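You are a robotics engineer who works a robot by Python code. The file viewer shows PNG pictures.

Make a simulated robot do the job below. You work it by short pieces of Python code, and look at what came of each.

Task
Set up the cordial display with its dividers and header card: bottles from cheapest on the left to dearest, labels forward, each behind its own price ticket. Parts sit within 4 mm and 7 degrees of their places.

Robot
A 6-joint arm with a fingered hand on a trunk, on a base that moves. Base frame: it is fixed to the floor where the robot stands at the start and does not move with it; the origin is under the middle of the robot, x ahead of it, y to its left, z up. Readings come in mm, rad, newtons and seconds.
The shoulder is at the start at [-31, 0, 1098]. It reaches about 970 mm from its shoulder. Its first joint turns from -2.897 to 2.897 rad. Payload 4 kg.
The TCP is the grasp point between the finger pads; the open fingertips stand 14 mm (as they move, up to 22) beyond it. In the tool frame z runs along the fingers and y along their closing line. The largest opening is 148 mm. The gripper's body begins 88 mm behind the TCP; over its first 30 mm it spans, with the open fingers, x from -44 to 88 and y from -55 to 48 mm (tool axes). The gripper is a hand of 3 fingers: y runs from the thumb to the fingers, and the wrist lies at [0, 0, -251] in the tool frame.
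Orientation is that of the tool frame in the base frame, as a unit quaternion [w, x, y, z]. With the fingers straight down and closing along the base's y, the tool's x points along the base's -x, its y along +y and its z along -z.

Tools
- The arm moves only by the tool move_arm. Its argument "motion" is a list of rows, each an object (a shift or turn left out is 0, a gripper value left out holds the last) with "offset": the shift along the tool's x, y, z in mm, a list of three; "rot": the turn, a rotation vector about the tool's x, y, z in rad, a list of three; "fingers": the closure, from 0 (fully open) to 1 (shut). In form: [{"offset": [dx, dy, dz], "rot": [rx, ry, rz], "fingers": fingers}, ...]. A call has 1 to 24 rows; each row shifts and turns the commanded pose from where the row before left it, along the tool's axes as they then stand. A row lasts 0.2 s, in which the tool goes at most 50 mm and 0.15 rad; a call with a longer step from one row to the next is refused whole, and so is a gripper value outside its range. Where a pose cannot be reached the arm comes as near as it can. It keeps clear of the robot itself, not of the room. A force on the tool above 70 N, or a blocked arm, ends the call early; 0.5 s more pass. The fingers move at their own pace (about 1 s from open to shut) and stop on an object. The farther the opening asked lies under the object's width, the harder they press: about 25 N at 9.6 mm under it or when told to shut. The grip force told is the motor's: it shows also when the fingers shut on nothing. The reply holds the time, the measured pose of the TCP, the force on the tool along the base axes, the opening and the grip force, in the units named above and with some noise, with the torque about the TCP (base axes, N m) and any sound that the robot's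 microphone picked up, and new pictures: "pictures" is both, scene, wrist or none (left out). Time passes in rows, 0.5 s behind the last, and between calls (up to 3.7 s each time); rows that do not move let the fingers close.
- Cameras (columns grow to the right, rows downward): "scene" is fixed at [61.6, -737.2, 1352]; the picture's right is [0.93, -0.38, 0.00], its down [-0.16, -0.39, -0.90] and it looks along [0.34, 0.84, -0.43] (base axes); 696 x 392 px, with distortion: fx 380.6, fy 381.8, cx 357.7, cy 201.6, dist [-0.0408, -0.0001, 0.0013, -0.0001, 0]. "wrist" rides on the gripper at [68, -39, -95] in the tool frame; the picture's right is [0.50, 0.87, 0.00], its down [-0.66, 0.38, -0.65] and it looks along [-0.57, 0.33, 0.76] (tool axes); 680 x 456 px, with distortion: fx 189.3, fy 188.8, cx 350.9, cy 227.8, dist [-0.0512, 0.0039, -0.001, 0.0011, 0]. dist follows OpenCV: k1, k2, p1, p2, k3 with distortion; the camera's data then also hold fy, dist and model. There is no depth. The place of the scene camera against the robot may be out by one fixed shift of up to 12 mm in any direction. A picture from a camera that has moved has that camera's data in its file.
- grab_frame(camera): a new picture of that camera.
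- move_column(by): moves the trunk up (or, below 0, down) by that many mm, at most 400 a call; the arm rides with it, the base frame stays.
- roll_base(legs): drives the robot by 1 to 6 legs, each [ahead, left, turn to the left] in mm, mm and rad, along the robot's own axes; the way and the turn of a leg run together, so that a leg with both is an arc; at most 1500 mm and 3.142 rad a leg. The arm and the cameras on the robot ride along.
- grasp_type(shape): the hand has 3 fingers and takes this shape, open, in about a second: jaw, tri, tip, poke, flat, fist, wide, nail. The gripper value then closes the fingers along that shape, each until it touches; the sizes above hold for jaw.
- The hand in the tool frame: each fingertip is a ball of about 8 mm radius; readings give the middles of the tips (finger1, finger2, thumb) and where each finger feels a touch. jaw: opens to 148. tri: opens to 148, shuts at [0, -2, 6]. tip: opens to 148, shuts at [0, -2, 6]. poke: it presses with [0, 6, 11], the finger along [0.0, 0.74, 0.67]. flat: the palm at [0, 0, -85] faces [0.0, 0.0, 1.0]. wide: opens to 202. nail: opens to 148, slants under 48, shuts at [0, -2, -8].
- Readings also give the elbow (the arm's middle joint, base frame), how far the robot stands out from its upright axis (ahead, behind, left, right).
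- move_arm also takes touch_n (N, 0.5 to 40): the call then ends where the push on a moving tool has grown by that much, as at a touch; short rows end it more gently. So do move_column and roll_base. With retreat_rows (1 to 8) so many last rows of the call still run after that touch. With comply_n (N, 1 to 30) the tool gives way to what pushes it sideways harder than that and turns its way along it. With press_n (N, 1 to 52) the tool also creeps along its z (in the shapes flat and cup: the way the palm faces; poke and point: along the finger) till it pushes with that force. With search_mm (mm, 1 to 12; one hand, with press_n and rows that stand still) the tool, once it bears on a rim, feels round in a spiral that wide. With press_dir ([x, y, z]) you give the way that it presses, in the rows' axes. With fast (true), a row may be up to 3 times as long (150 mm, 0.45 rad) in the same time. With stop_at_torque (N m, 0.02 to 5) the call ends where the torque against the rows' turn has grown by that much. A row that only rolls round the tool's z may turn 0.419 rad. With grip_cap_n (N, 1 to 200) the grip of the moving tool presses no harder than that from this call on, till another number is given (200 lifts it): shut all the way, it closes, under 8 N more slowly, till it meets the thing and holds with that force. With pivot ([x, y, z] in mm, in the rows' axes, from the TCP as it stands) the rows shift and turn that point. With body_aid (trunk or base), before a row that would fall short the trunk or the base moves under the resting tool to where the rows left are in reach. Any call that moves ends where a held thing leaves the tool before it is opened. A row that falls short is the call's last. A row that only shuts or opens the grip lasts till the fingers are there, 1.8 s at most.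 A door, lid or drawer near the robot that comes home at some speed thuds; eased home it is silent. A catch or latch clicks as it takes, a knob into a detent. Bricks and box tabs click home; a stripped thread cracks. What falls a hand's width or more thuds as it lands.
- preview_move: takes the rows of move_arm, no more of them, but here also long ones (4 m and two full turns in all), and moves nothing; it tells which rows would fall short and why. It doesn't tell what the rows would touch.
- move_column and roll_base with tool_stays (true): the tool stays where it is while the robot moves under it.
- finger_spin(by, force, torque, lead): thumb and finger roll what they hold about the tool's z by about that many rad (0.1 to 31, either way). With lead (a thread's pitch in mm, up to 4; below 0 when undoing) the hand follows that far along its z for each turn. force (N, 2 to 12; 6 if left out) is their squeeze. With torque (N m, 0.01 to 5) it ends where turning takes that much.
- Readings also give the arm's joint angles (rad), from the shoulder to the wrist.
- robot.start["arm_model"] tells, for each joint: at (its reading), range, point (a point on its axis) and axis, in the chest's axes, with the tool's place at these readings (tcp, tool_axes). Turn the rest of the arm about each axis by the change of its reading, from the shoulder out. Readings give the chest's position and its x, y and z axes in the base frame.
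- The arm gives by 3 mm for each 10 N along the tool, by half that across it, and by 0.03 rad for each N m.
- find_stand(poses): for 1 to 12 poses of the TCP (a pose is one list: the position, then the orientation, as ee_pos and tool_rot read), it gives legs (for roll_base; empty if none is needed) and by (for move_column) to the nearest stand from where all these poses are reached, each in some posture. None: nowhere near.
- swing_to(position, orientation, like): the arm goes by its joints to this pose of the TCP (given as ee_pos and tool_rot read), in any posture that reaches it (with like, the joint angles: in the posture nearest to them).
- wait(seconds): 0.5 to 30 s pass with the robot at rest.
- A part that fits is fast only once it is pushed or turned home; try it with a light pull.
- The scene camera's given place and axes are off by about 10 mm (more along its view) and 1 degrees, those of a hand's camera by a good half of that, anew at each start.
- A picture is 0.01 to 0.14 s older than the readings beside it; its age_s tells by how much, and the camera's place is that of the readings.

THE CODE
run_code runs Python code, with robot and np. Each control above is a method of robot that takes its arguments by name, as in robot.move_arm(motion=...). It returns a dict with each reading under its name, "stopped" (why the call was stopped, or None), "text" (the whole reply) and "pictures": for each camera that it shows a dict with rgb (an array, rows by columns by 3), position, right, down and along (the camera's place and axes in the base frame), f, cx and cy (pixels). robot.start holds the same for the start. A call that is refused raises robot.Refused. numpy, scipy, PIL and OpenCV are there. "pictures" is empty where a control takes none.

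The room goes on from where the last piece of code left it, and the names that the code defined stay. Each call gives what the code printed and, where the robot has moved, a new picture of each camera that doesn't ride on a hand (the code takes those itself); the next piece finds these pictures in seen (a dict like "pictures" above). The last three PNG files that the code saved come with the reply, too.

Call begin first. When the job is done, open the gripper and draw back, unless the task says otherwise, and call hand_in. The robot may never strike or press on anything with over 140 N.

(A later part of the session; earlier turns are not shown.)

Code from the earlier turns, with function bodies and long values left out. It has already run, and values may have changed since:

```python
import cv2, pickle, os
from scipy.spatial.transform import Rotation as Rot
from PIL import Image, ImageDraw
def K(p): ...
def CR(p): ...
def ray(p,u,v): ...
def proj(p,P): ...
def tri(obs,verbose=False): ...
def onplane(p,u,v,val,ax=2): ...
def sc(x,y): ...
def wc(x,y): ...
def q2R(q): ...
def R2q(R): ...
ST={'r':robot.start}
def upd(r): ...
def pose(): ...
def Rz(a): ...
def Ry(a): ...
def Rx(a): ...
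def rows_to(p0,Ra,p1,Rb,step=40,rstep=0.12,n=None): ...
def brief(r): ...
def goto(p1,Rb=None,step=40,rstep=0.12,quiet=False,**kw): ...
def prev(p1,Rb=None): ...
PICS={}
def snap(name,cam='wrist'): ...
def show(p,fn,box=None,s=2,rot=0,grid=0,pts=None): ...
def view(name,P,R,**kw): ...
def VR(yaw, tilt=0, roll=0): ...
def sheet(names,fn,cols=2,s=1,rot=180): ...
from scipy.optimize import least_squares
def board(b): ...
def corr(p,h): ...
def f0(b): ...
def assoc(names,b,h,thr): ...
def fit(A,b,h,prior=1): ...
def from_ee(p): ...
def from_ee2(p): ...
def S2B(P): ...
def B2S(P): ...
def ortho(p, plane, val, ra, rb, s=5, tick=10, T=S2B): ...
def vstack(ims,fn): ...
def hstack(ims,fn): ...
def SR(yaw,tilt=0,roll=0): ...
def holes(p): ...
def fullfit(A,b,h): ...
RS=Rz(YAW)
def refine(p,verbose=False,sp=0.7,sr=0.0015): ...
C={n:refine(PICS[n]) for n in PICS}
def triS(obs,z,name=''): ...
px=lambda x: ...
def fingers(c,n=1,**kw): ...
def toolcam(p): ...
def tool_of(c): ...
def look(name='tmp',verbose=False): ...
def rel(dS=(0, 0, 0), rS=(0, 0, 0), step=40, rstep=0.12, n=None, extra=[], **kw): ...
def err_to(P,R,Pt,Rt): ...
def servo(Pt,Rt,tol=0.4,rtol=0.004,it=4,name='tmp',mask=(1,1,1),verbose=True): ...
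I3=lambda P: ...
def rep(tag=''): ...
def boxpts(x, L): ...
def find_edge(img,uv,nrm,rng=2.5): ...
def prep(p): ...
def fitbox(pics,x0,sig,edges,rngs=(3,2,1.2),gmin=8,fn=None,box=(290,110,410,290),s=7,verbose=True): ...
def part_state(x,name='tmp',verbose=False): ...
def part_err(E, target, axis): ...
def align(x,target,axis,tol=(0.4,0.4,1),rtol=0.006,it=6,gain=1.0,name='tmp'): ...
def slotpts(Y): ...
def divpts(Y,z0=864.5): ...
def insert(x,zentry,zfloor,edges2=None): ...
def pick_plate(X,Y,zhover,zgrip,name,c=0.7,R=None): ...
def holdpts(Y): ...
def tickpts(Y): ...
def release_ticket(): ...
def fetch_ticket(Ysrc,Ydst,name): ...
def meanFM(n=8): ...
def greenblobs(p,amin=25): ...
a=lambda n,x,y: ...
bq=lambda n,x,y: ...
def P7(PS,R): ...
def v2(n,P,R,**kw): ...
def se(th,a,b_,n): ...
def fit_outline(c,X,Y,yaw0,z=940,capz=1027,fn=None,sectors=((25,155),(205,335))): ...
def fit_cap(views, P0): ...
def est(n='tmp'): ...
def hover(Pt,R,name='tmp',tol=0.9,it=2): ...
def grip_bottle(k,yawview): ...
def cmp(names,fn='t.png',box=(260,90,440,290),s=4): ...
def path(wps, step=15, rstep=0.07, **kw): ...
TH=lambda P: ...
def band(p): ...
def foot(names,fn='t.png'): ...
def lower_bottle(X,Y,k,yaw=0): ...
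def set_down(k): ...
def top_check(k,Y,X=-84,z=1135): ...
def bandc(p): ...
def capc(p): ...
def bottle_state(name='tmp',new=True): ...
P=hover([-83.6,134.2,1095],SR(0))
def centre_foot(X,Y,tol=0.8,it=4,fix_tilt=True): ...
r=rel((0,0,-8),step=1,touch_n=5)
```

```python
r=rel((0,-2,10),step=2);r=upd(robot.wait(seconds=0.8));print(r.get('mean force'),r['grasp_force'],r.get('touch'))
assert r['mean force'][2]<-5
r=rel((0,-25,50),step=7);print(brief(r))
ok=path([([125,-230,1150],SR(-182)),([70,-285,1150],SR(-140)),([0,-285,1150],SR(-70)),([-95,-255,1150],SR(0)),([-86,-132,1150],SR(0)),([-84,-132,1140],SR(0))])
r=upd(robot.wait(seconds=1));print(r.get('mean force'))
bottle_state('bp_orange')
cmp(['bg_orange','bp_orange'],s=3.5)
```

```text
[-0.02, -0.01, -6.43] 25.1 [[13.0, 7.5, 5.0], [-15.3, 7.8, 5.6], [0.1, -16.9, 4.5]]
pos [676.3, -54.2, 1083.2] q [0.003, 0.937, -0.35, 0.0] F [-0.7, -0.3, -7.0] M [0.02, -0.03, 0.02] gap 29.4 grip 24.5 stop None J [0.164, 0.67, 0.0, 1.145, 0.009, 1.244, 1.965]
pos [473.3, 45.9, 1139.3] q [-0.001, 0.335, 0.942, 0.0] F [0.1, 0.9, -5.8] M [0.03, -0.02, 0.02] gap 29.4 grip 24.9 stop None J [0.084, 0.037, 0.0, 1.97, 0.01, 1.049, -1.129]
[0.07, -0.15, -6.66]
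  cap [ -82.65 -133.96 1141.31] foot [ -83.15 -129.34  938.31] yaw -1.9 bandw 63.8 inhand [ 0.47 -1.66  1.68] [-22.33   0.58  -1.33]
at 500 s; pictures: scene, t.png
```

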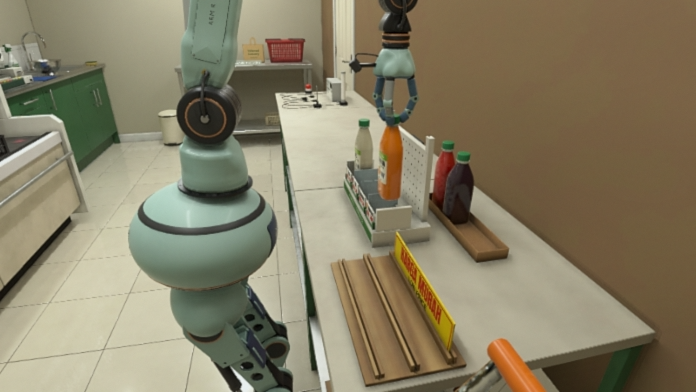

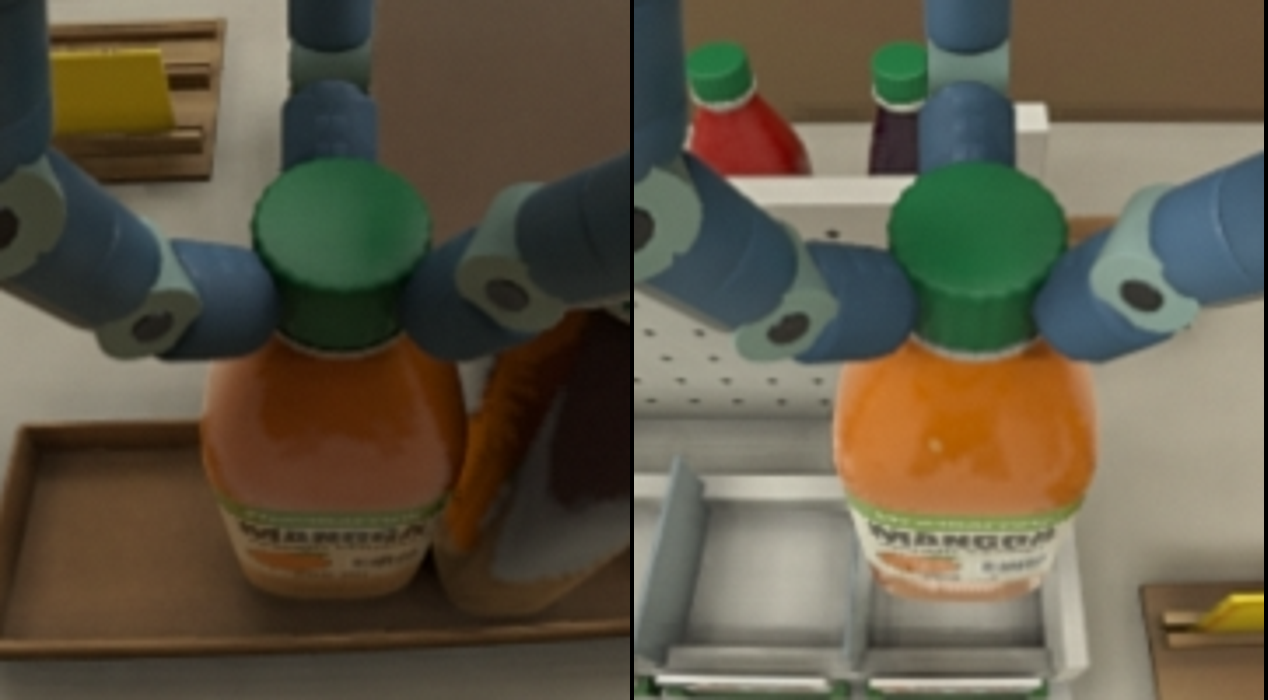

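```python
def sides(p,z=-95):
    # left and right silhouette of the shoulder in the hand-level frame
    tc=toolcam(p);img=prep(p);out=[]
    for s in (1,-1):
        ys=[]
        for X in np.linspace(-7,3,6):
            y=s*37.5
            for rng in (4,1.5):
                a=proj(tc,TH(np.array([[X,y,z]])))[0];b_=proj(tc,TH(np.array([[X,y+1,z]])))[0];d=b_-a;L=np.linalg.norm(d)
                e=find_edge(img,a,d/L,rng)
                if e: y+=e[0]/L
            ys.append(y)
        out.append(np.median(ys))
    return np.array([(out[0]+out[1])/2,out[0]-out[1]])
for n in ['bm_cream','bp_cream','bq_cream','bd_cream','br_cream','bp_orange']: print(n,sides(PICS[n]),bandc(PICS[n]))
hstack([ortho(toolcam(PICS[n]),'z',-105,(50,-50),(-40,25),s=7,tick=5,T=TH) for n in ['bq_cream','bp_orange']],'t.png')
```

```text
bm_cream [ 1.64 76.71] [-21.44   3.25  -0.11  65.17]
bp_cream [ 1.54 77.74] [-21.02   3.58  -0.59  68.83]
bq_cream [ 1.44 76.1 ] [-21.52   2.25   0.98  66.17]
bd_cream [ 1.46 76.5 ] [-21.07   2.17   1.04  68.33]
br_cream [-0.3  77.51] [-20.89   0.5    1.05  68.  ]
bp_orange [-0.83 76.51] [-22.33   0.58  -1.33  63.83]
at 500 s; pictures: t.png
```

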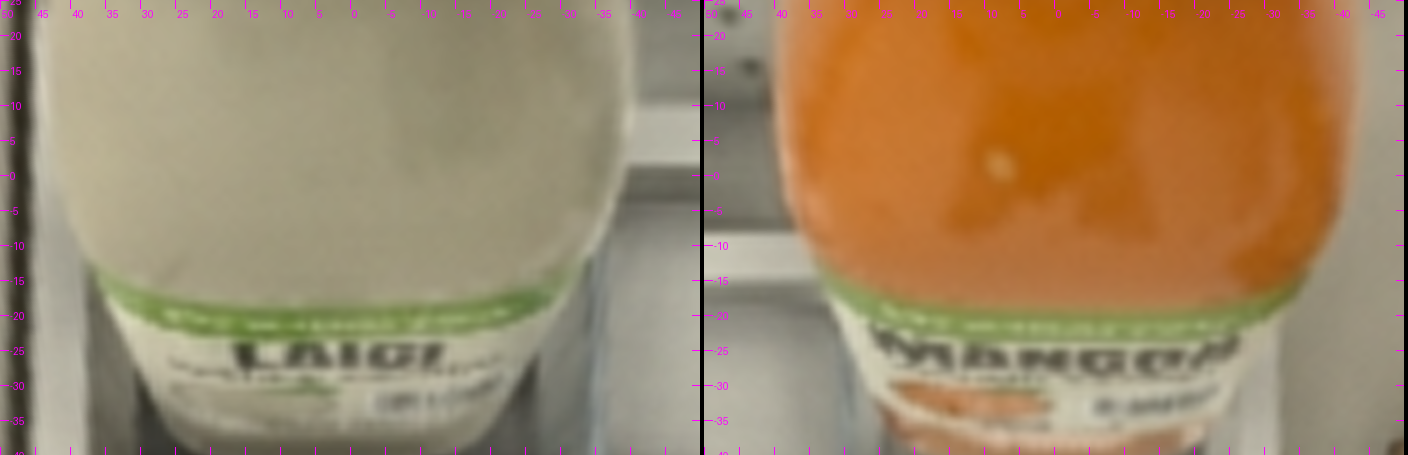

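```python
def bottle_state(name='tmp',new=True):
    if new: look(name)
    P,R=tool_of(C[name]);Rh=R@VR(0).T
    cp=capc(PICS[name]);bc=bandc(PICS[name]);sd=sides(PICS[name])
    yb=0.7*(sd[0]+0.8)+0.3*bc[1] if abs(sd[1]-76.7)<1.6 else bc[1]
    capS=B2S(P+Rh@cp);bS=B2S(P+Rh@np.array([bc[0]+21.8,yb,-105]))
    foot=capS+(bS-capS)*203/(capS[2]-bS[2])
    yaw=np.degrees(Rot.from_matrix(RS.T@Rh).as_rotvec()[2])+bc[2]-0.3
    print('  cap',capS,'foot',foot,'yaw',round(yaw,1),'inhand',cp,bc,sd,'F',ST['r']['force'])
    return capS,foot,yaw,B2S(P)
def place_bottle(k,Y,X=-83.9):
    cp,ft=centre_foot(X,Y,tol=1.3,it=3)
    if np.abs(ft[:2]-[X,Y]).max()>2.2: return False
    r=rel((0,0,897-ft[2]),step=4,touch_n=4)
    if r['stopped']: print(brief(r));return False
    cp,ft,_,_=bottle_state()
    if np.abs(ft[:2]-[X,Y]).max()>2.2: cp,ft=centre_foot(X,Y,tol=1.2,it=2)
    r=rel((0,0,870-ft[2]),step=3,touch_n=4)
    if r['stopped']: print(brief(r));return False
    cp,ft=centre_foot(X,Y,tol=0.9,it=3)
    r=rel((0,0,-10),step=1,touch_n=5)
    cp,ft,_,_=bottle_state('bd_'+k)
    if not r['stopped'] or ft[2]>866.5: print('not down');return False
    set_down(k)
    bottle_state('br_'+k,False)
    goto(S2B([-84,Y,1135]),SR(0),quiet=True)
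    o=top_check(k,Y)
    ortho(C['chk_'+k],'z',981,(Y+55,Y-55),(-139,-29),s=5).save('t.png')
    return True
print(place_bottle('orange',-131.8))
```

```text
cap [ -82.65 -133.94 1141.33] foot [ -83.41 -130.27  938.33] yaw -1.9 inhand [ 0.43 -1.66  1.71] [-22.32   0.5   -1.34  65.  ] [-0.88 76.61] F [0.4, -0.1, -6.7]
  cap [ -83.41 -133.36 1140.53] foot [ -84.26 -131.84  937.53] yaw -0.5 inhand [ 0.27 -1.57  1.93] [-22.12   0.92  -1.82  64.17] [-0.55 76.13] F [0.0, -0.1, -5.8]
  cap [ -82.24 -133.79 1100.33] foot [ -83.85 -133.58  897.33] yaw 0.3 inhand [ 0.29 -1.49  1.98] [-22.3    0.17  -1.02  64.33] [-1.13 76.08] F [0.5, -0.2, -6.9]
  cap [ -82.76 -133.63 1072.58] foot [ -84.43 -133.06  869.58] yaw 0.2 inhand [ 0.3  -1.6   1.82] [-22.33   0.5   -1.24  65.  ] [-1.23 75.88] F [0.9, 0.2, -6.0]
  cap [ -82.69 -132.64 1072.77] foot [ -84.6  -132.03  869.77] yaw 0.1 inhand [ 0.37 -1.58  1.74] [-22.38   0.83  -1.22  64.  ] [-1.16 75.68] F [-0.2, 0.1, -5.6]
STOP stopped in row 10: the force on the tool changed by as much as was asked; the commanded pose now lies on the row's line, as far along as the tool got
  cap [ -82.45 -132.68 1066.82] foot [ -84.07 -132.06  863.82] yaw 0.2 inhand [ 0.33 -1.61  1.77] [-22.32   0.33  -1.14  64.67] [-1.06 76.2 ] F [0.3, -0.5, -5.1]
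 F [-0.18, 0.28, -5.13] [0.0, -0.02, -0.02]
 F [-0.43, 0.13, -4.12] [0.03, -0.02, -0.01]
 F [0.34, -0.49, -0.56] [0.05, 0.0, 0.02]
0.68 gap 49.6 grip 0.1 [[27.9, 16.0, 5.6], [-27.0, 15.9, 5.9], [0.0, -31.4, 4.8]] None
None [0.05, 0.09, -0.15]
pos [473.4, 47.5, 1098.2] q [0.001, 0.321, 0.947, -0.005] F [0.0, 0.4, 0.5] M [0.0, 0.0, -0.01] gap 49.5 grip 0.2 stop None J [0.072, 0.087, 0.0, 2.04, -0.007, 0.929, -1.141]
  cap [ -83.41 -133.47 1066.63] foot [ -85.28 -132.3   863.63] yaw -0.5 inhand [ 0.41 -1.63  1.5 ] [-22.26   1.42  -1.78  64.5 ] [-0.98 75.7 ] F [0.0, 0.4, 0.5]
chk_orange pos [548.9, 30.3, 1137.6] q [0.0, 0.333, 0.943, 0.003] F [-0.5, -0.2, -0.4] M [0.02, 0.0, -0.02] gap 49.5 grip 0.1 stop None J [0.08, 0.232, 0.0, 1.712, 0.014, 1.114, -1.133]
board 68 [0.82 0.34 0.62] [0.07 0.12 0.01] rms 0.231
outline [ -84.22 -133.59    0.49   36.63   26.12    3.21] 78 res 0.12
True
at 517 s; pictures: scene, t.png
```

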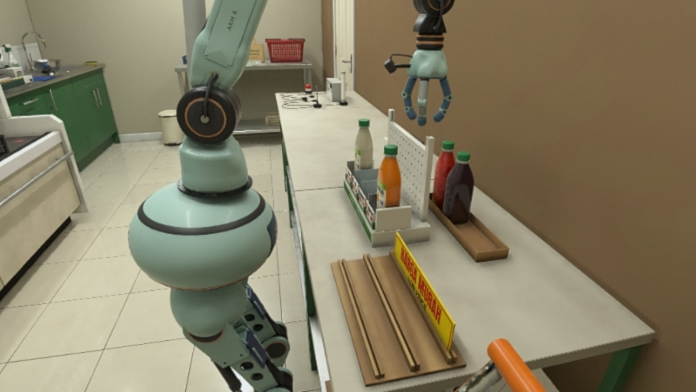

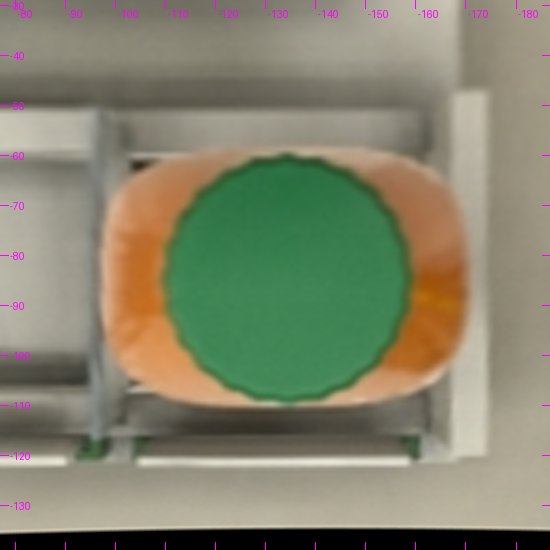

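```python
ok=path([([20,-125,1160],SR(-30)),([127,-105,1130],SR(-91.2))],step=35,rstep=0.12)
ok=grip_bottle('dark',-91.2)
```

```text
pos [688.0, 37.8, 1129.0] q [-0.001, 0.908, 0.418, -0.003] F [-0.7, 0.1, -0.1] M [0.0, 0.05, -0.01] gap 49.5 grip 0.1 stop None J [0.01, 0.618, 0.0, 1.105, -0.002, 1.344, 0.543]
0.66 gap 51.8 grip 0.0 [[28.7, 16.7, 5.0], [-28.1, 18.0, 6.1], [-0.6, -33.5, 4.7]] None
 hover [ 128.58 -104.05 1049.26] [-0.26  0.18  0.26]
 hover [ 126.46 -106.48 1048.75] [ 0.28  0.09 -0.22]
 hover [ 128.23 -104.16 1051.11]
[ 128.47 -103.42 1023.34]
1.0 gap 27.9 grip 17.2 [[17.4, 10.5, 5.5], [-22.4, 12.0, 5.8], [-1.1, -21.5, 6.7]] None
pos [688.3, 42.1, 1022.6] q [0.001, 0.908, 0.42, 0.001] F [0.0, 0.6, -0.7] M [0.04, 0.06, -0.03] gap 27.5 grip 21.7 stop None J [0.005, 0.695, 0.0, 1.283, 0.002, 1.082, 0.543] [-0.67, 0.39, 0.01] [[12.1, 7.7, 5.1], [-16.8, 9.4, 4.2], [-0.9, -14.8, 5.8]] [[17.5, 10.4, 5.7], [-21.3, 11.9, 5.0], [0.4, -19.3, 6.4]]
grip at [ 128.67 -103.42 1022.84]
at 528 s; pictures: scene, t.png
```

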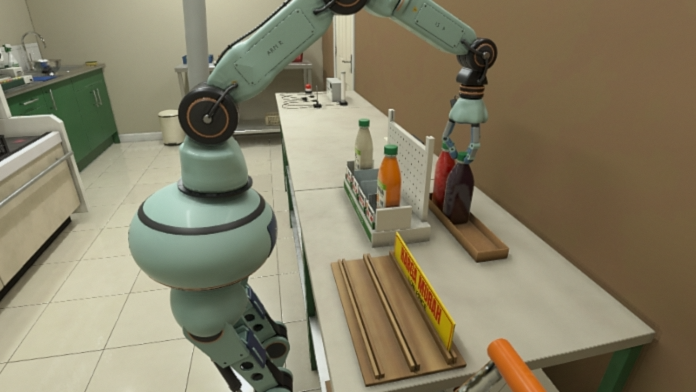

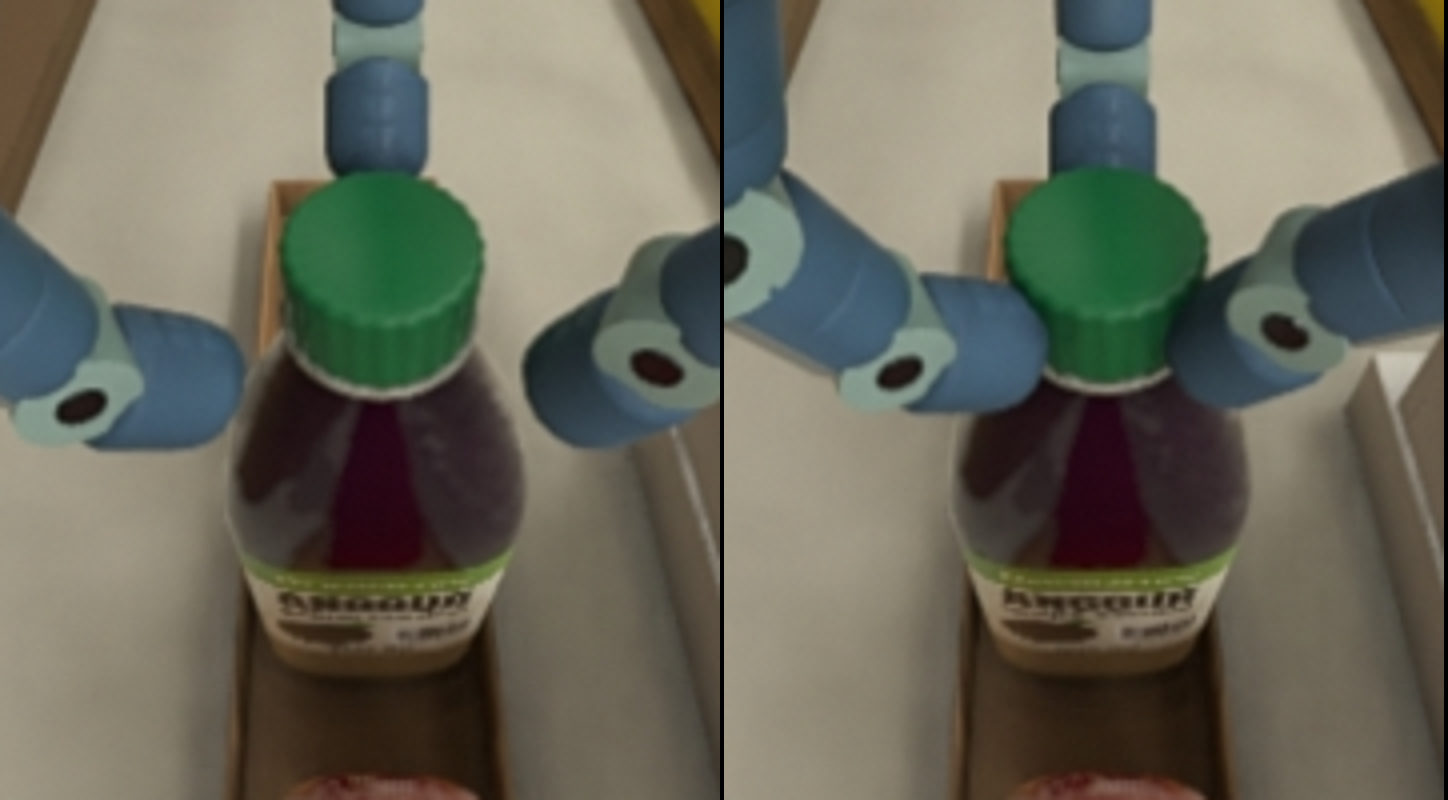

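```python
bottle_state('bo_dark',False);bottle_state('bg_dark',False)
r=rel((0,0,10),step=2);r=upd(robot.wait(seconds=0.8));print(r.get('mean force'),r['grasp_force'],r.get('touch'))
assert r['mean force'][2]<-5
r=rel((0,-5,50),step=7);print(brief(r))
wps=[([125,-230,1150],SR(-91)),([60,-285,1150],SR(-60)),([-80,-285,1150],SR(-10)),([-185,-230,1150],SR(0)),([-185,-44,1150],SR(0))]
ok=path(wps)
if ok:
    r=upd(robot.wait(seconds=0.6));cp,ft,_,_=bottle_state('bm_dark')
    if abs(ft[1]+44)<6:
        ok=path([([-84,-44,1148],SR(0))],step=10,touch_n=6)
        r=upd(robot.wait(seconds=0.6));bottle_state('bp_dark')
        cmp(['bg_dark','bp_dark'],s=3.5)
```

```text
cap [ 129.15 -105.88 1026.84] foot [ 128.07 -108.07  823.84] yaw -91.0 inhand [1.84 0.27 3.35] [-18.77  -1.58   0.62  69.5 ] [-0.68 75.36] F [0.0, 0.6, -0.7]
  cap [ 129.34 -106.72 1026.76] foot [ 128.34 -109.2   823.76] yaw -91.5 inhand [2.72 0.28 3.77] [-17.73  -1.08   0.09  70.17] [-0.75 75.35] F [0.0, 0.6, -0.7]
[0.19, -0.13, -6.64] 25.0 [[11.5, 8.0, 5.2], [-16.7, 11.5, 4.8], [-0.6, -15.1, 5.3]]
pos [688.0, 35.4, 1080.7] q [0.001, 0.908, 0.42, 0.001] F [0.4, -0.5, -7.1] M [0.01, 0.0, 0.03] gap 27.5 grip 24.5 stop None J [0.016, 0.639, 0.0, 1.208, 0.003, 1.211, 0.532]
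pos [386.9, 149.3, 1153.2] q [-0.003, 0.334, 0.943, 0.0] F [0.1, 0.6, -6.4] M [-0.05, 0.01, -0.03] gap 27.1 grip 25.4 stop None J [-0.202, -0.222, 0.0, 2.215, -0.017, 1.073, -0.834]
  cap [-180.76  -42.94 1155.65] foot [-181.31  -36.28  952.65] yaw -2.5 inhand [4.1  0.67 2.6 ] [-17.27   8.5   -2.24  77.67] [ 1.23 76.05] F [0.0, -0.3, -6.3]
at 545 s; pictures: scene
```

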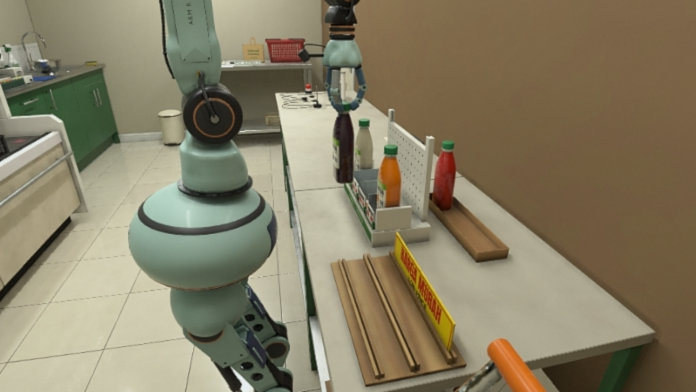

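```python
BOFF=[20.6]
def bottle_state(name='tmp',new=True):
    if new: look(name)
    P,R=tool_of(C[name]);Rh=R@VR(0).T
    cp=capc(PICS[name]);bc=bandc(PICS[name]);sd=sides(PICS[name])
    yb=sd[0]+0.55
    capS=B2S(P+Rh@cp);bS=B2S(P+Rh@np.array([bc[0]+BOFF[0],yb,-105]))
    foot=capS+(bS-capS)*203/(capS[2]-bS[2])
    yaw=np.degrees(Rot.from_matrix(RS.T@Rh).as_rotvec()[2])+bc[2]-0.3
    print('  cap',capS,'foot',foot,'yaw',round(yaw,1),'inhand',cp,bc,sd,'F',ST['r']['force'])
    return capS,foot,yaw,B2S(P)
cp,ft,_,_=bottle_state('bm_dark')
assert abs(ft[1]+44)<6
ok=path([([-87,-45.5,1148],SR(0))],step=10,touch_n=6)
r=upd(robot.wait(seconds=0.6));bottle_state('bp_dark')
cmp(['bm_dark','bp_dark'],s=3.5)
```

```text
cap [-180.77  -42.98 1155.62] foot [-183.63  -40.35  952.62] yaw -2.4 inhand [4.11 0.64 2.56] [-17.3    8.17  -2.21  78.33] [ 1.24 76.11] F [0.0, -0.3, -6.3]
pos [484.6, 132.2, 1148.3] q [0.0, 0.334, 0.943, -0.001] F [-0.4, 0.0, -7.3] M [0.01, 0.04, -0.01] gap 26.5 grip 25.4 stop None J [-0.145, 0.028, 0.0, 1.955, -0.014, 1.077, -0.894]
  cap [ -82.94  -44.69 1150.7 ] foot [-85.02 -44.33 947.7 ] yaw -0.1 inhand [4.32 0.8  2.34] [-17.42   2.83   0.25  64.33] [ 0.57 74.83] F [-0.1, -0.2, -6.3]
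at 550 s; pictures: scene, t.png
```

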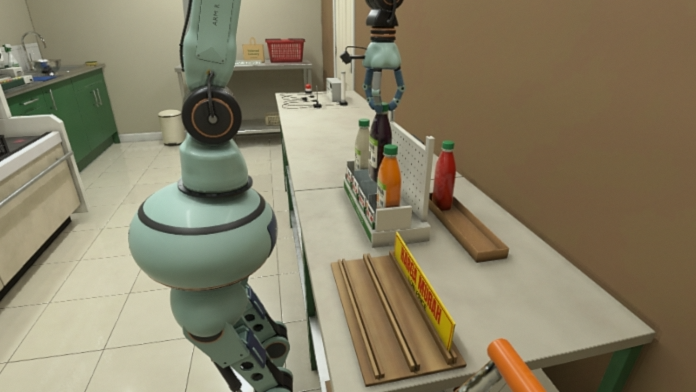

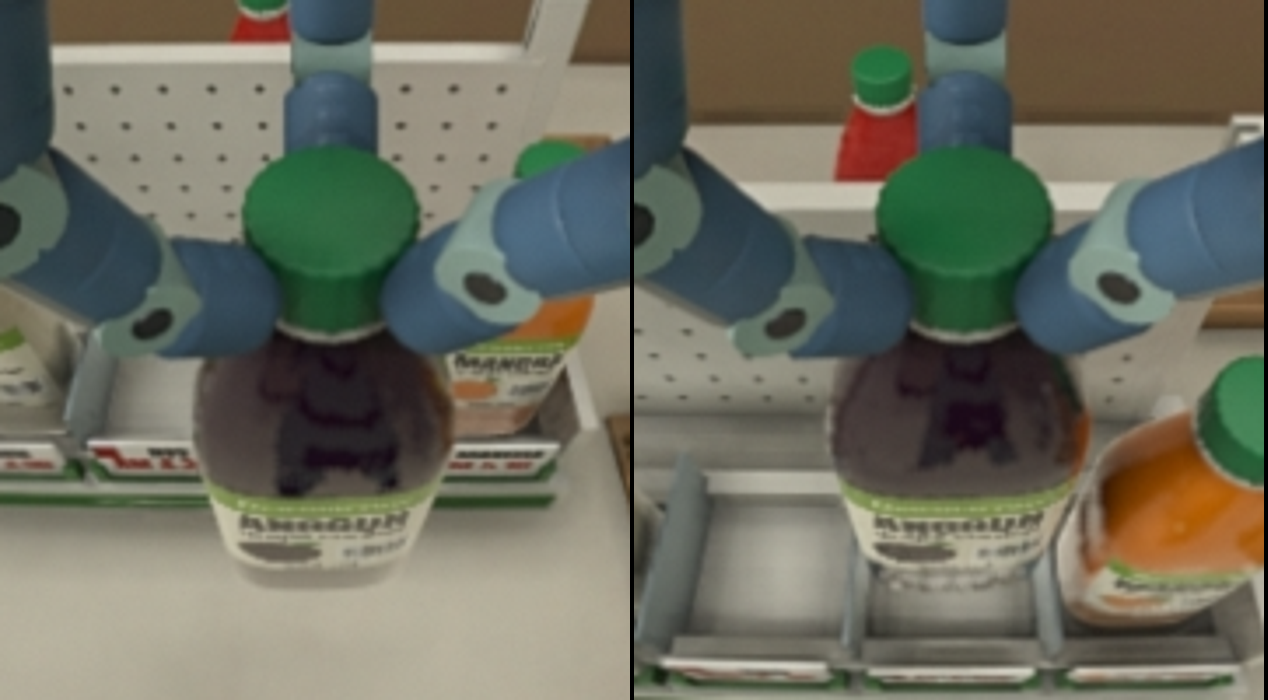

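```python
print(place_bottle('dark',-44.2))
```

```text
cap [ -83.08  -44.82 1150.9 ] foot [-84.9  -44.38 947.9 ] yaw -0.1 inhand [4.22 0.74 2.36] [-17.42   2.92   0.2   65.17] [ 0.57 74.82] F [-0.1, -0.2, -6.3]
  cap [ -81.45  -44.62 1100.16] foot [-83.52 -44.23 897.16] yaw -0.1 inhand [4.14 0.91 2.45] [-17.44   3.5    0.18  65.  ] [ 0.65 75.26] F [0.6, 0.8, -6.6]
  cap [ -82.43  -43.57 1073.35] foot [-84.43 -44.4  870.35] yaw 0.6 inhand [4.17 0.9  2.41] [-17.45   3.08   0.87  66.17] [-0.05 75.73] F [-0.5, 0.2, -6.3]
STOP stopped in row 10: the force on the tool changed by as much as was asked; the commanded pose now lies on the row's line, as far along as the tool got
  cap [ -81.6   -44.12 1067.04] foot [-83.7  -45.14 864.04] yaw 0.9 inhand [4.15 0.97 2.5 ] [-17.45   2.25   1.23  67.5 ] [-0.08 75.69] F [0.2, -0.1, -5.5]
 F [0.06, 0.01, -5.43] [0.03, -0.01, -0.01]
 F [-0.07, 0.34, -3.44] [0.05, 0.01, 0.0]
 F [-0.31, 1.02, -0.45] [0.06, 0.0, 0.03]
0.68 gap 48.4 grip 0.1 [[28.0, 16.0, 6.1], [-27.6, 15.5, 6.3], [0.3, -31.3, 6.8]] None
None [0.11, -0.12, -0.1]
pos [485.1, 133.6, 1096.3] q [0.001, 0.334, 0.943, 0.0] F [0.6, -0.4, -0.7] M [0.05, -0.03, 0.05] gap 48.6 grip 0.1 stop None J [-0.145, 0.091, 0.0, 2.037, -0.016, 0.93, -0.892]
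  cap [ -82.66  -43.14 1066.94] foot [-84.53 -45.33 863.94] yaw 0.6 inhand [2.93 1.89 2.35] [-18.56   3.08   0.94  67.5 ] [ 0.23 75.77] F [0.6, -0.4, -0.7]
chk_dark pos [564.7, 118.0, 1133.1] q [0.001, 0.334, 0.943, 0.0] F [0.4, 0.1, -0.2] M [0.02, 0.0, 0.0] gap 48.6 grip 0.0 stop None J [-0.117, 0.246, 0.0, 1.702, -0.012, 1.112, -0.925]
board 78 [-0.95  0.26  1.07] [ 0.13 -0.05 -0.02] rms 0.229
outline [-83.97 -44.5    2.01  36.51  25.46   3.4 ] 77 res 0.23
True
at 567 s; pictures: scene, t.png
```

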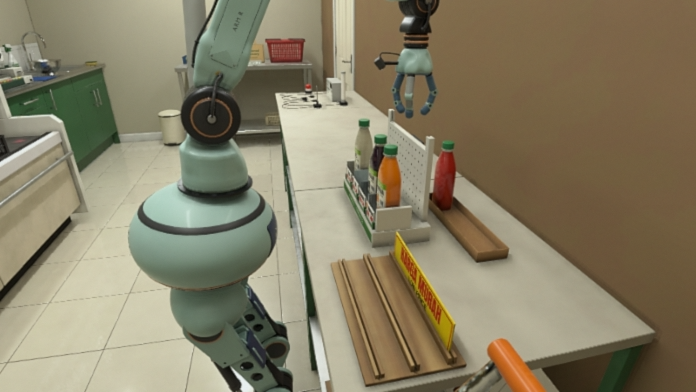

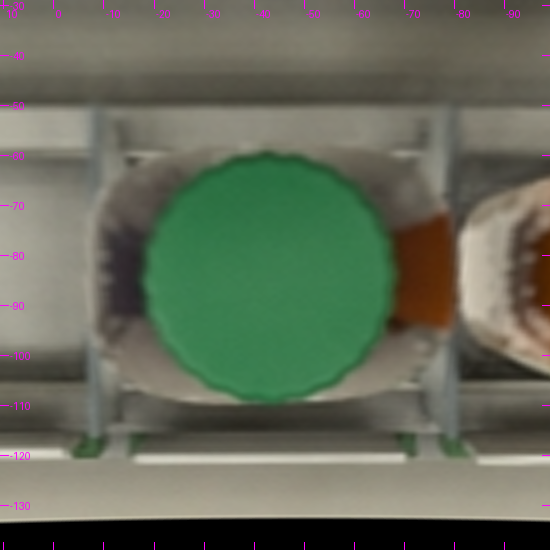

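```python
ok=path([([30,-35,1160],SR(-40)),([110,-10,1130],SR(-140)),([129,-6,1110],SR(-183))],step=35,rstep=0.12)
ok=grip_bottle('red',-183.1)
BOFF[0]=21.5
bottle_state('bo_red',False);bottle_state('bg_red',False)
```

```text
pos [702.5, 139.2, 1109.1] q [0.002, 0.933, -0.359, -0.005] F [-0.3, -0.6, -0.5] M [0.02, 0.01, 0.01] gap 48.6 grip 0.0 stop None J [-0.157, 0.648, 0.0, 1.108, -0.012, 1.311, 2.311]
0.66 gap 51.2 grip 0.1 [[28.8, 16.7, 5.7], [-28.1, 17.1, 5.6], [0.4, -32.9, 6.1]] None
 hover [ 128.02   -8.63 1051.09] [0.17 0.22 0.04]
 hover [ 128.85   -6.85 1051.72] [ 0.07 -0.3  -0.12]
 hover [ 128.53   -5.41 1050.19]
[ 129.23   -5.71 1023.01]
1.0 gap 28.1 grip 24.0 [[18.6, 11.2, 5.6], [-18.2, 9.8, 5.0], [0.4, -20.1, 5.8]] None
pos [706.0, 138.8, 1023.4] q [0.001, 0.933, -0.359, -0.001] F [0.3, 0.6, 0.9] M [-0.01, 0.0, -0.01] gap 28.9 grip 24.8 stop None J [-0.157, 0.726, 0.0, 1.222, -0.016, 1.115, 2.314] [-0.03, -0.08, 0.62] [[15.3, 8.9, 4.5], [-13.9, 8.7, 4.9], [-0.2, -14.8, 5.0]] [[18.6, 11.2, 5.6], [-18.2, 9.8, 5.0], [0.4, -20.1, 5.8]]
grip at [ 129.86   -5.38 1022.27]
  cap [ 125.71   -6.48 1021.72] foot [131.77  -8.76 818.72] yaw 176.9 inhand [ 3.32  0.15 -0.91] [-21.77  -0.75   0.24  36.83] [ 0.49 76.86] F [0.3, 0.6, 0.9]
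  cap [ 126.23   -6.52 1021.26] foot [133.18  -9.19 818.26] yaw 178.0 inhand [ 3.32  0.6  -0.26] [-22.12  -0.67   1.33  41.  ] [ 0.96 76.54] F [0.3, 0.6, 0.9]
at 581 s; pictures: scene, t.png
```

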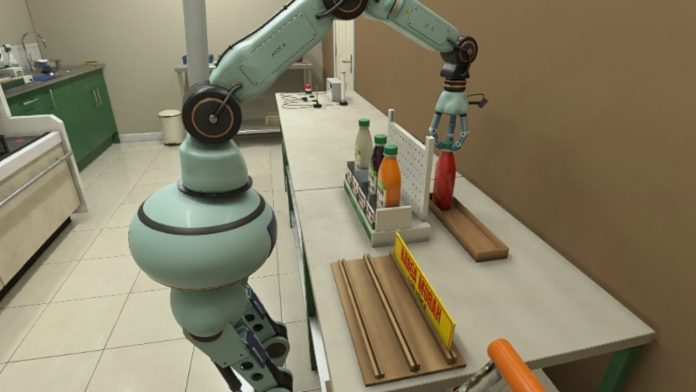

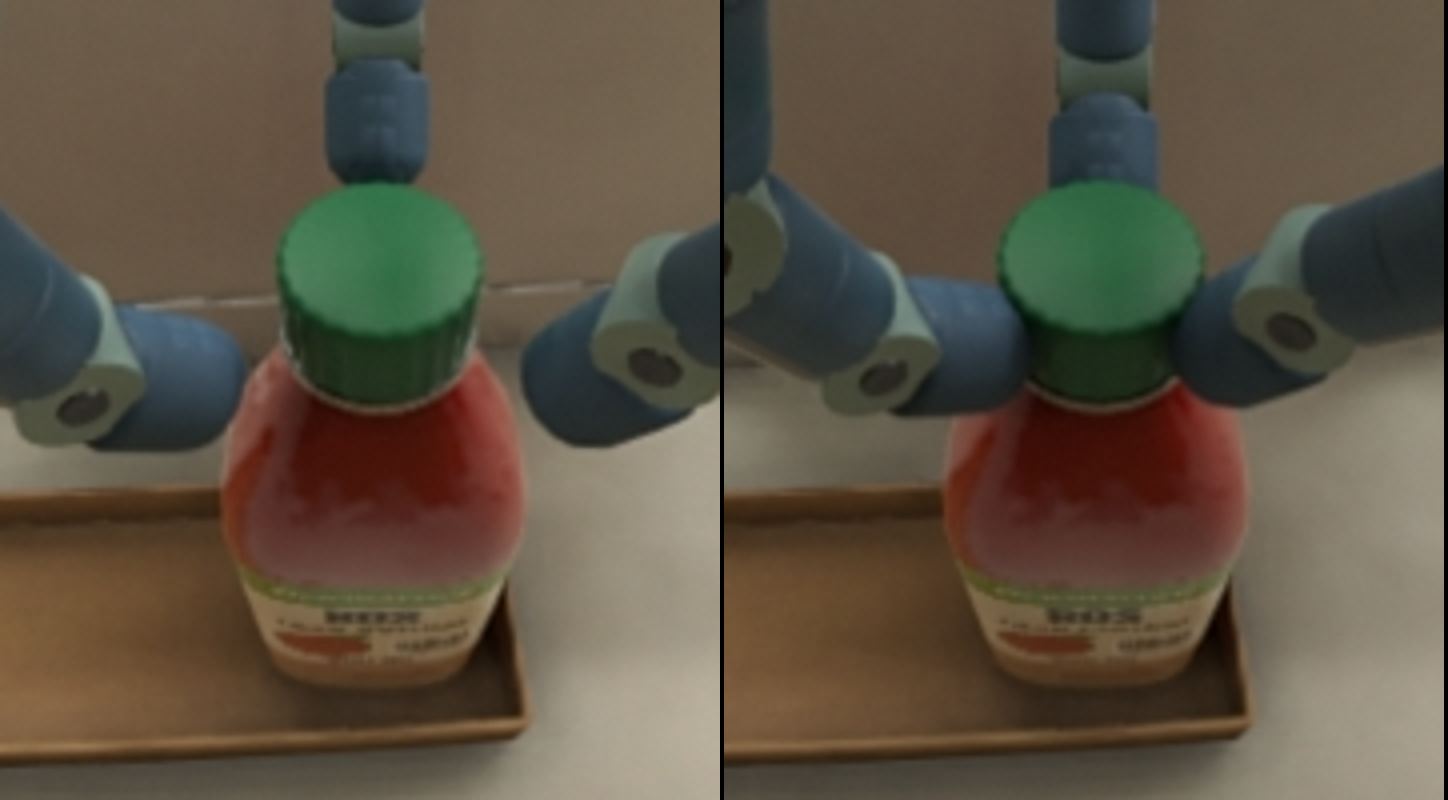

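```python
r=rel((0,-1,10),step=2);r=upd(robot.wait(seconds=0.8));print(r.get('mean force'),r['grasp_force'],r.get('touch'))
assert r['mean force'][2]<-5
r=rel((0,-15,50),step=7);print(brief(r))
wps=[([127,-120,1130],SR(-183)),([125,-230,1150],SR(-183)),([60,-285,1150],SR(-125)),([-80,-285,1150],SR(-30)),([-185,-230,1150],SR(0)),([-185,44,1150],SR(0))]
ok=path(wps)
r=upd(robot.wait(seconds=0.6));cp,ft,_,_=bottle_state('bm_red')
cmp(['bg_red','bm_red'],s=3.5)
```

```text
[0.28, 0.19, -6.57] 25.6 [[14.8, 9.0, 5.4], [-12.9, 8.8, 5.0], [0.1, -15.1, 4.7]]
pos [702.8, 122.2, 1084.4] q [0.001, 0.933, -0.359, -0.002] F [0.3, 0.7, -7.0] M [0.0, 0.01, -0.02] gap 28.5 grip 24.6 stop None J [-0.131, 0.663, 0.0, 1.155, -0.012, 1.244, 2.285]
pos [402.2, 237.5, 1146.0] q [0.0, 0.333, 0.943, 0.0] F [0.2, -0.2, -6.5] M [-0.03, -0.01, -0.02] gap 29.4 grip 24.5 stop None J [-0.478, -0.134, 0.0, 2.155, -0.044, 1.045, -0.55]
  cap [-183.83   45.67 1148.99] foot [-185.23   44.11  945.99] yaw 1.3 inhand [0.2  1.48 2.12] [-22.15   0.08   1.42  94.5 ] [ 0.05 75.84] F [0.8, 0.2, -6.1]
at 604 s; pictures: scene, t.png
```

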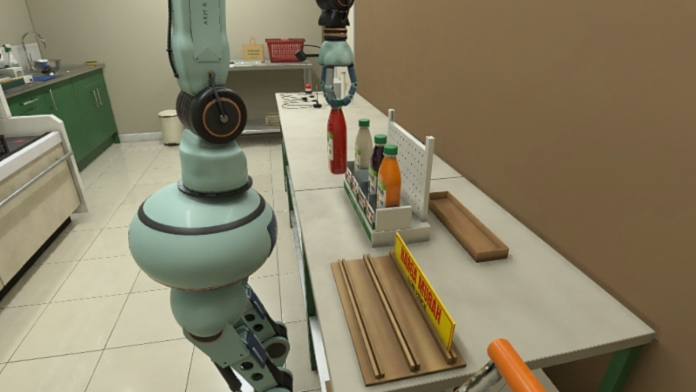

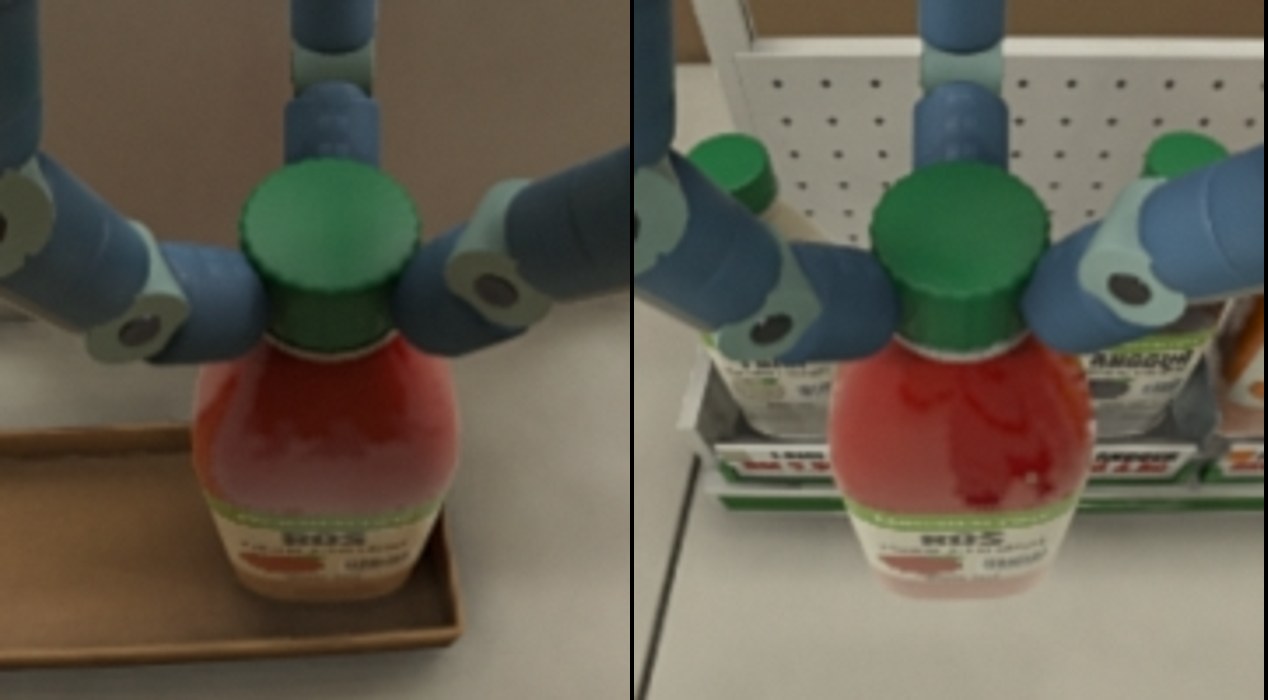

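```python
BOFF[0]=22.0
ok=path([([-84,43.5,1146],SR(0))],step=10,touch_n=6)
r=upd(robot.wait(seconds=0.6))
if ok: print(place_bottle('red',44.0))
```

```text
pos [501.5, 217.8, 1146.2] q [0.003, 0.332, 0.943, 0.0] F [-0.8, 0.0, -6.7] M [0.01, 0.02, 0.01] gap 29.2 grip 24.8 stop None J [-0.358, 0.089, 0.0, 1.888, -0.037, 1.08, -0.674]
  cap [ -83.73   42.87 1148.83] foot [-82.99  40.45 945.83] yaw 0.8 inhand [0.27 1.46 1.92] [-22.21   0.17   1.15  68.67] [-0.26 76.54] F [-0.3, -0.4, -5.6]
  cap [ -83.96   44.16 1149.08] foot [-84.35  43.83 946.08] yaw 1.1 inhand [0.32 1.47 1.85] [-22.23  -0.25   1.31  68.17] [-0.12 76.44] F [-0.3, 0.7, -5.9]
  cap [ -82.74   43.87 1099.55] foot [-83.09  44.54 896.55] yaw 0.3 inhand [0.37 1.22 1.76] [-22.18   1.     0.41  69.67] [ 0.13 76.99] F [0.3, -0.1, -5.7]
  cap [ -83.19   44.1  1073.96] foot [-84.14  45.41 870.96] yaw 1.0 inhand [0.5  1.27 1.58] [-22.3    0.5    1.04  72.33] [ 0.51 77.57] F [0.4, -0.9, -5.1]
  cap [ -83.27   43.47 1074.13] foot [-83.72  43.87 871.13] yaw 1.5 inhand [0.42 1.29 1.74] [-22.22  -0.83   1.6   70.  ] [ 0.16 77.17] F [0.2, -0.4, -6.4]
STOP stopped in row 10: the force on the tool changed by as much as was asked; the commanded pose now lies on the row's line, as far along as the tool got
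  cap [ -83.49   43.25 1067.07] foot [-84.41  43.54 864.07] yaw 1.3 inhand [0.51 1.33 1.66] [-22.18  -1.     1.38  70.67] [ 0.09 77.3 ] F [-0.4, 0.0, -5.4]
 F [0.2, -0.13, -5.47] [0.03, 0.01, -0.01]
 F [0.12, 0.47, -3.59] [0.03, 0.02, -0.02]
 F [-0.19, 0.16, -3.54] [0.01, -0.01, -0.05]
 F [-0.19, 0.35, -0.36] [-0.03, 0.03, 0.05]
0.68 gap 46.7 grip 0.1 [[26.9, 15.9, 6.2], [-26.9, 16.6, 5.5], [-0.3, -30.6, 6.8]] None
None [-0.2, -0.03, -0.57]
pos [501.8, 217.0, 1096.1] q [0.001, 0.332, 0.943, 0.004] F [0.7, -0.1, -0.1] M [0.01, 0.02, 0.0] gap 46.2 grip 0.0 stop None J [-0.349, 0.147, 0.0, 1.967, -0.026, 0.942, -0.684]
  cap [ -83.38   42.85 1066.99] foot [-84.61  43.56 863.99] yaw 1.3 inhand [0.56 1.4  1.48] [-22.28  -0.58   1.43  70.5 ] [ 0.32 77.39] F [0.7, -0.1, -0.1]
chk_red pos [576.8, 204.2, 1137.0] q [0.0, 0.334, 0.943, -0.001] F [-0.1, 0.1, -0.9] M [-0.01, 0.0, 0.02] gap 46.2 grip 0.0 stop None J [-0.297, 0.284, 0.0, 1.637, -0.026, 1.14, -0.742]
board 71 [ 0.36 -0.51  0.5 ] [ 0.02  0.05 -0.09] rms 0.213
outline [-84.83  43.53   1.01  37.4   25.51   3.25] 77 res 0.16
True
at 629 s; pictures: scene, t.png
```

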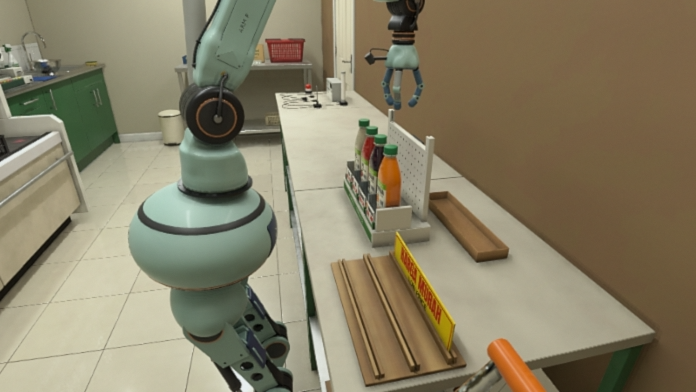

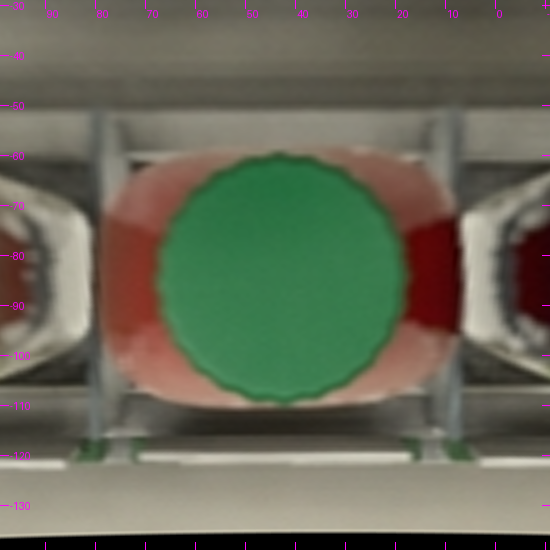

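```python
for n in ['u1','u2','u3','u4','chk_cream','chk_orange','chk_red','chk_dark']: print(n,B2S(C[n]['position']))
hstack([ortho(C[n],'z',1091,(175,135),(-10,25),s=9,tick=5) for n in ['u2','u3','chk_cream','bp_cream']],'a.png')
hstack([ortho(C[n],'z',1091,(-135,-175),(-10,25),s=9,tick=5) for n in ['u1','u4','chk_orange','bp_orange']],'b.png')
vstack([Image.open('a.png'),Image.open('b.png'),ortho(C['d8'],'x',0,(180,-180),(1030,1100),s=4),ortho(C['bm_red'],'x',0,(180,-180),(1030,1100),s=4)],'t.png');os.remove('a.png');os.remove('b.png')
```

```text
u1 [-115.26 -114.82 1265.31]
u2 [-117.76  122.44 1260.87]
u3 [ -14.65  134.36 1267.59]
u4 [  15.43  -73.97 1264.68]
chk_cream [ -83.21  132.26 1231.18]
chk_orange [ -83.92 -132.44 1231.54]
chk_red [ -83.82   43.1  1231.8 ]
chk_dark [ -81.94  -43.32 1228.46]
at 629 s; pictures: t.png
```

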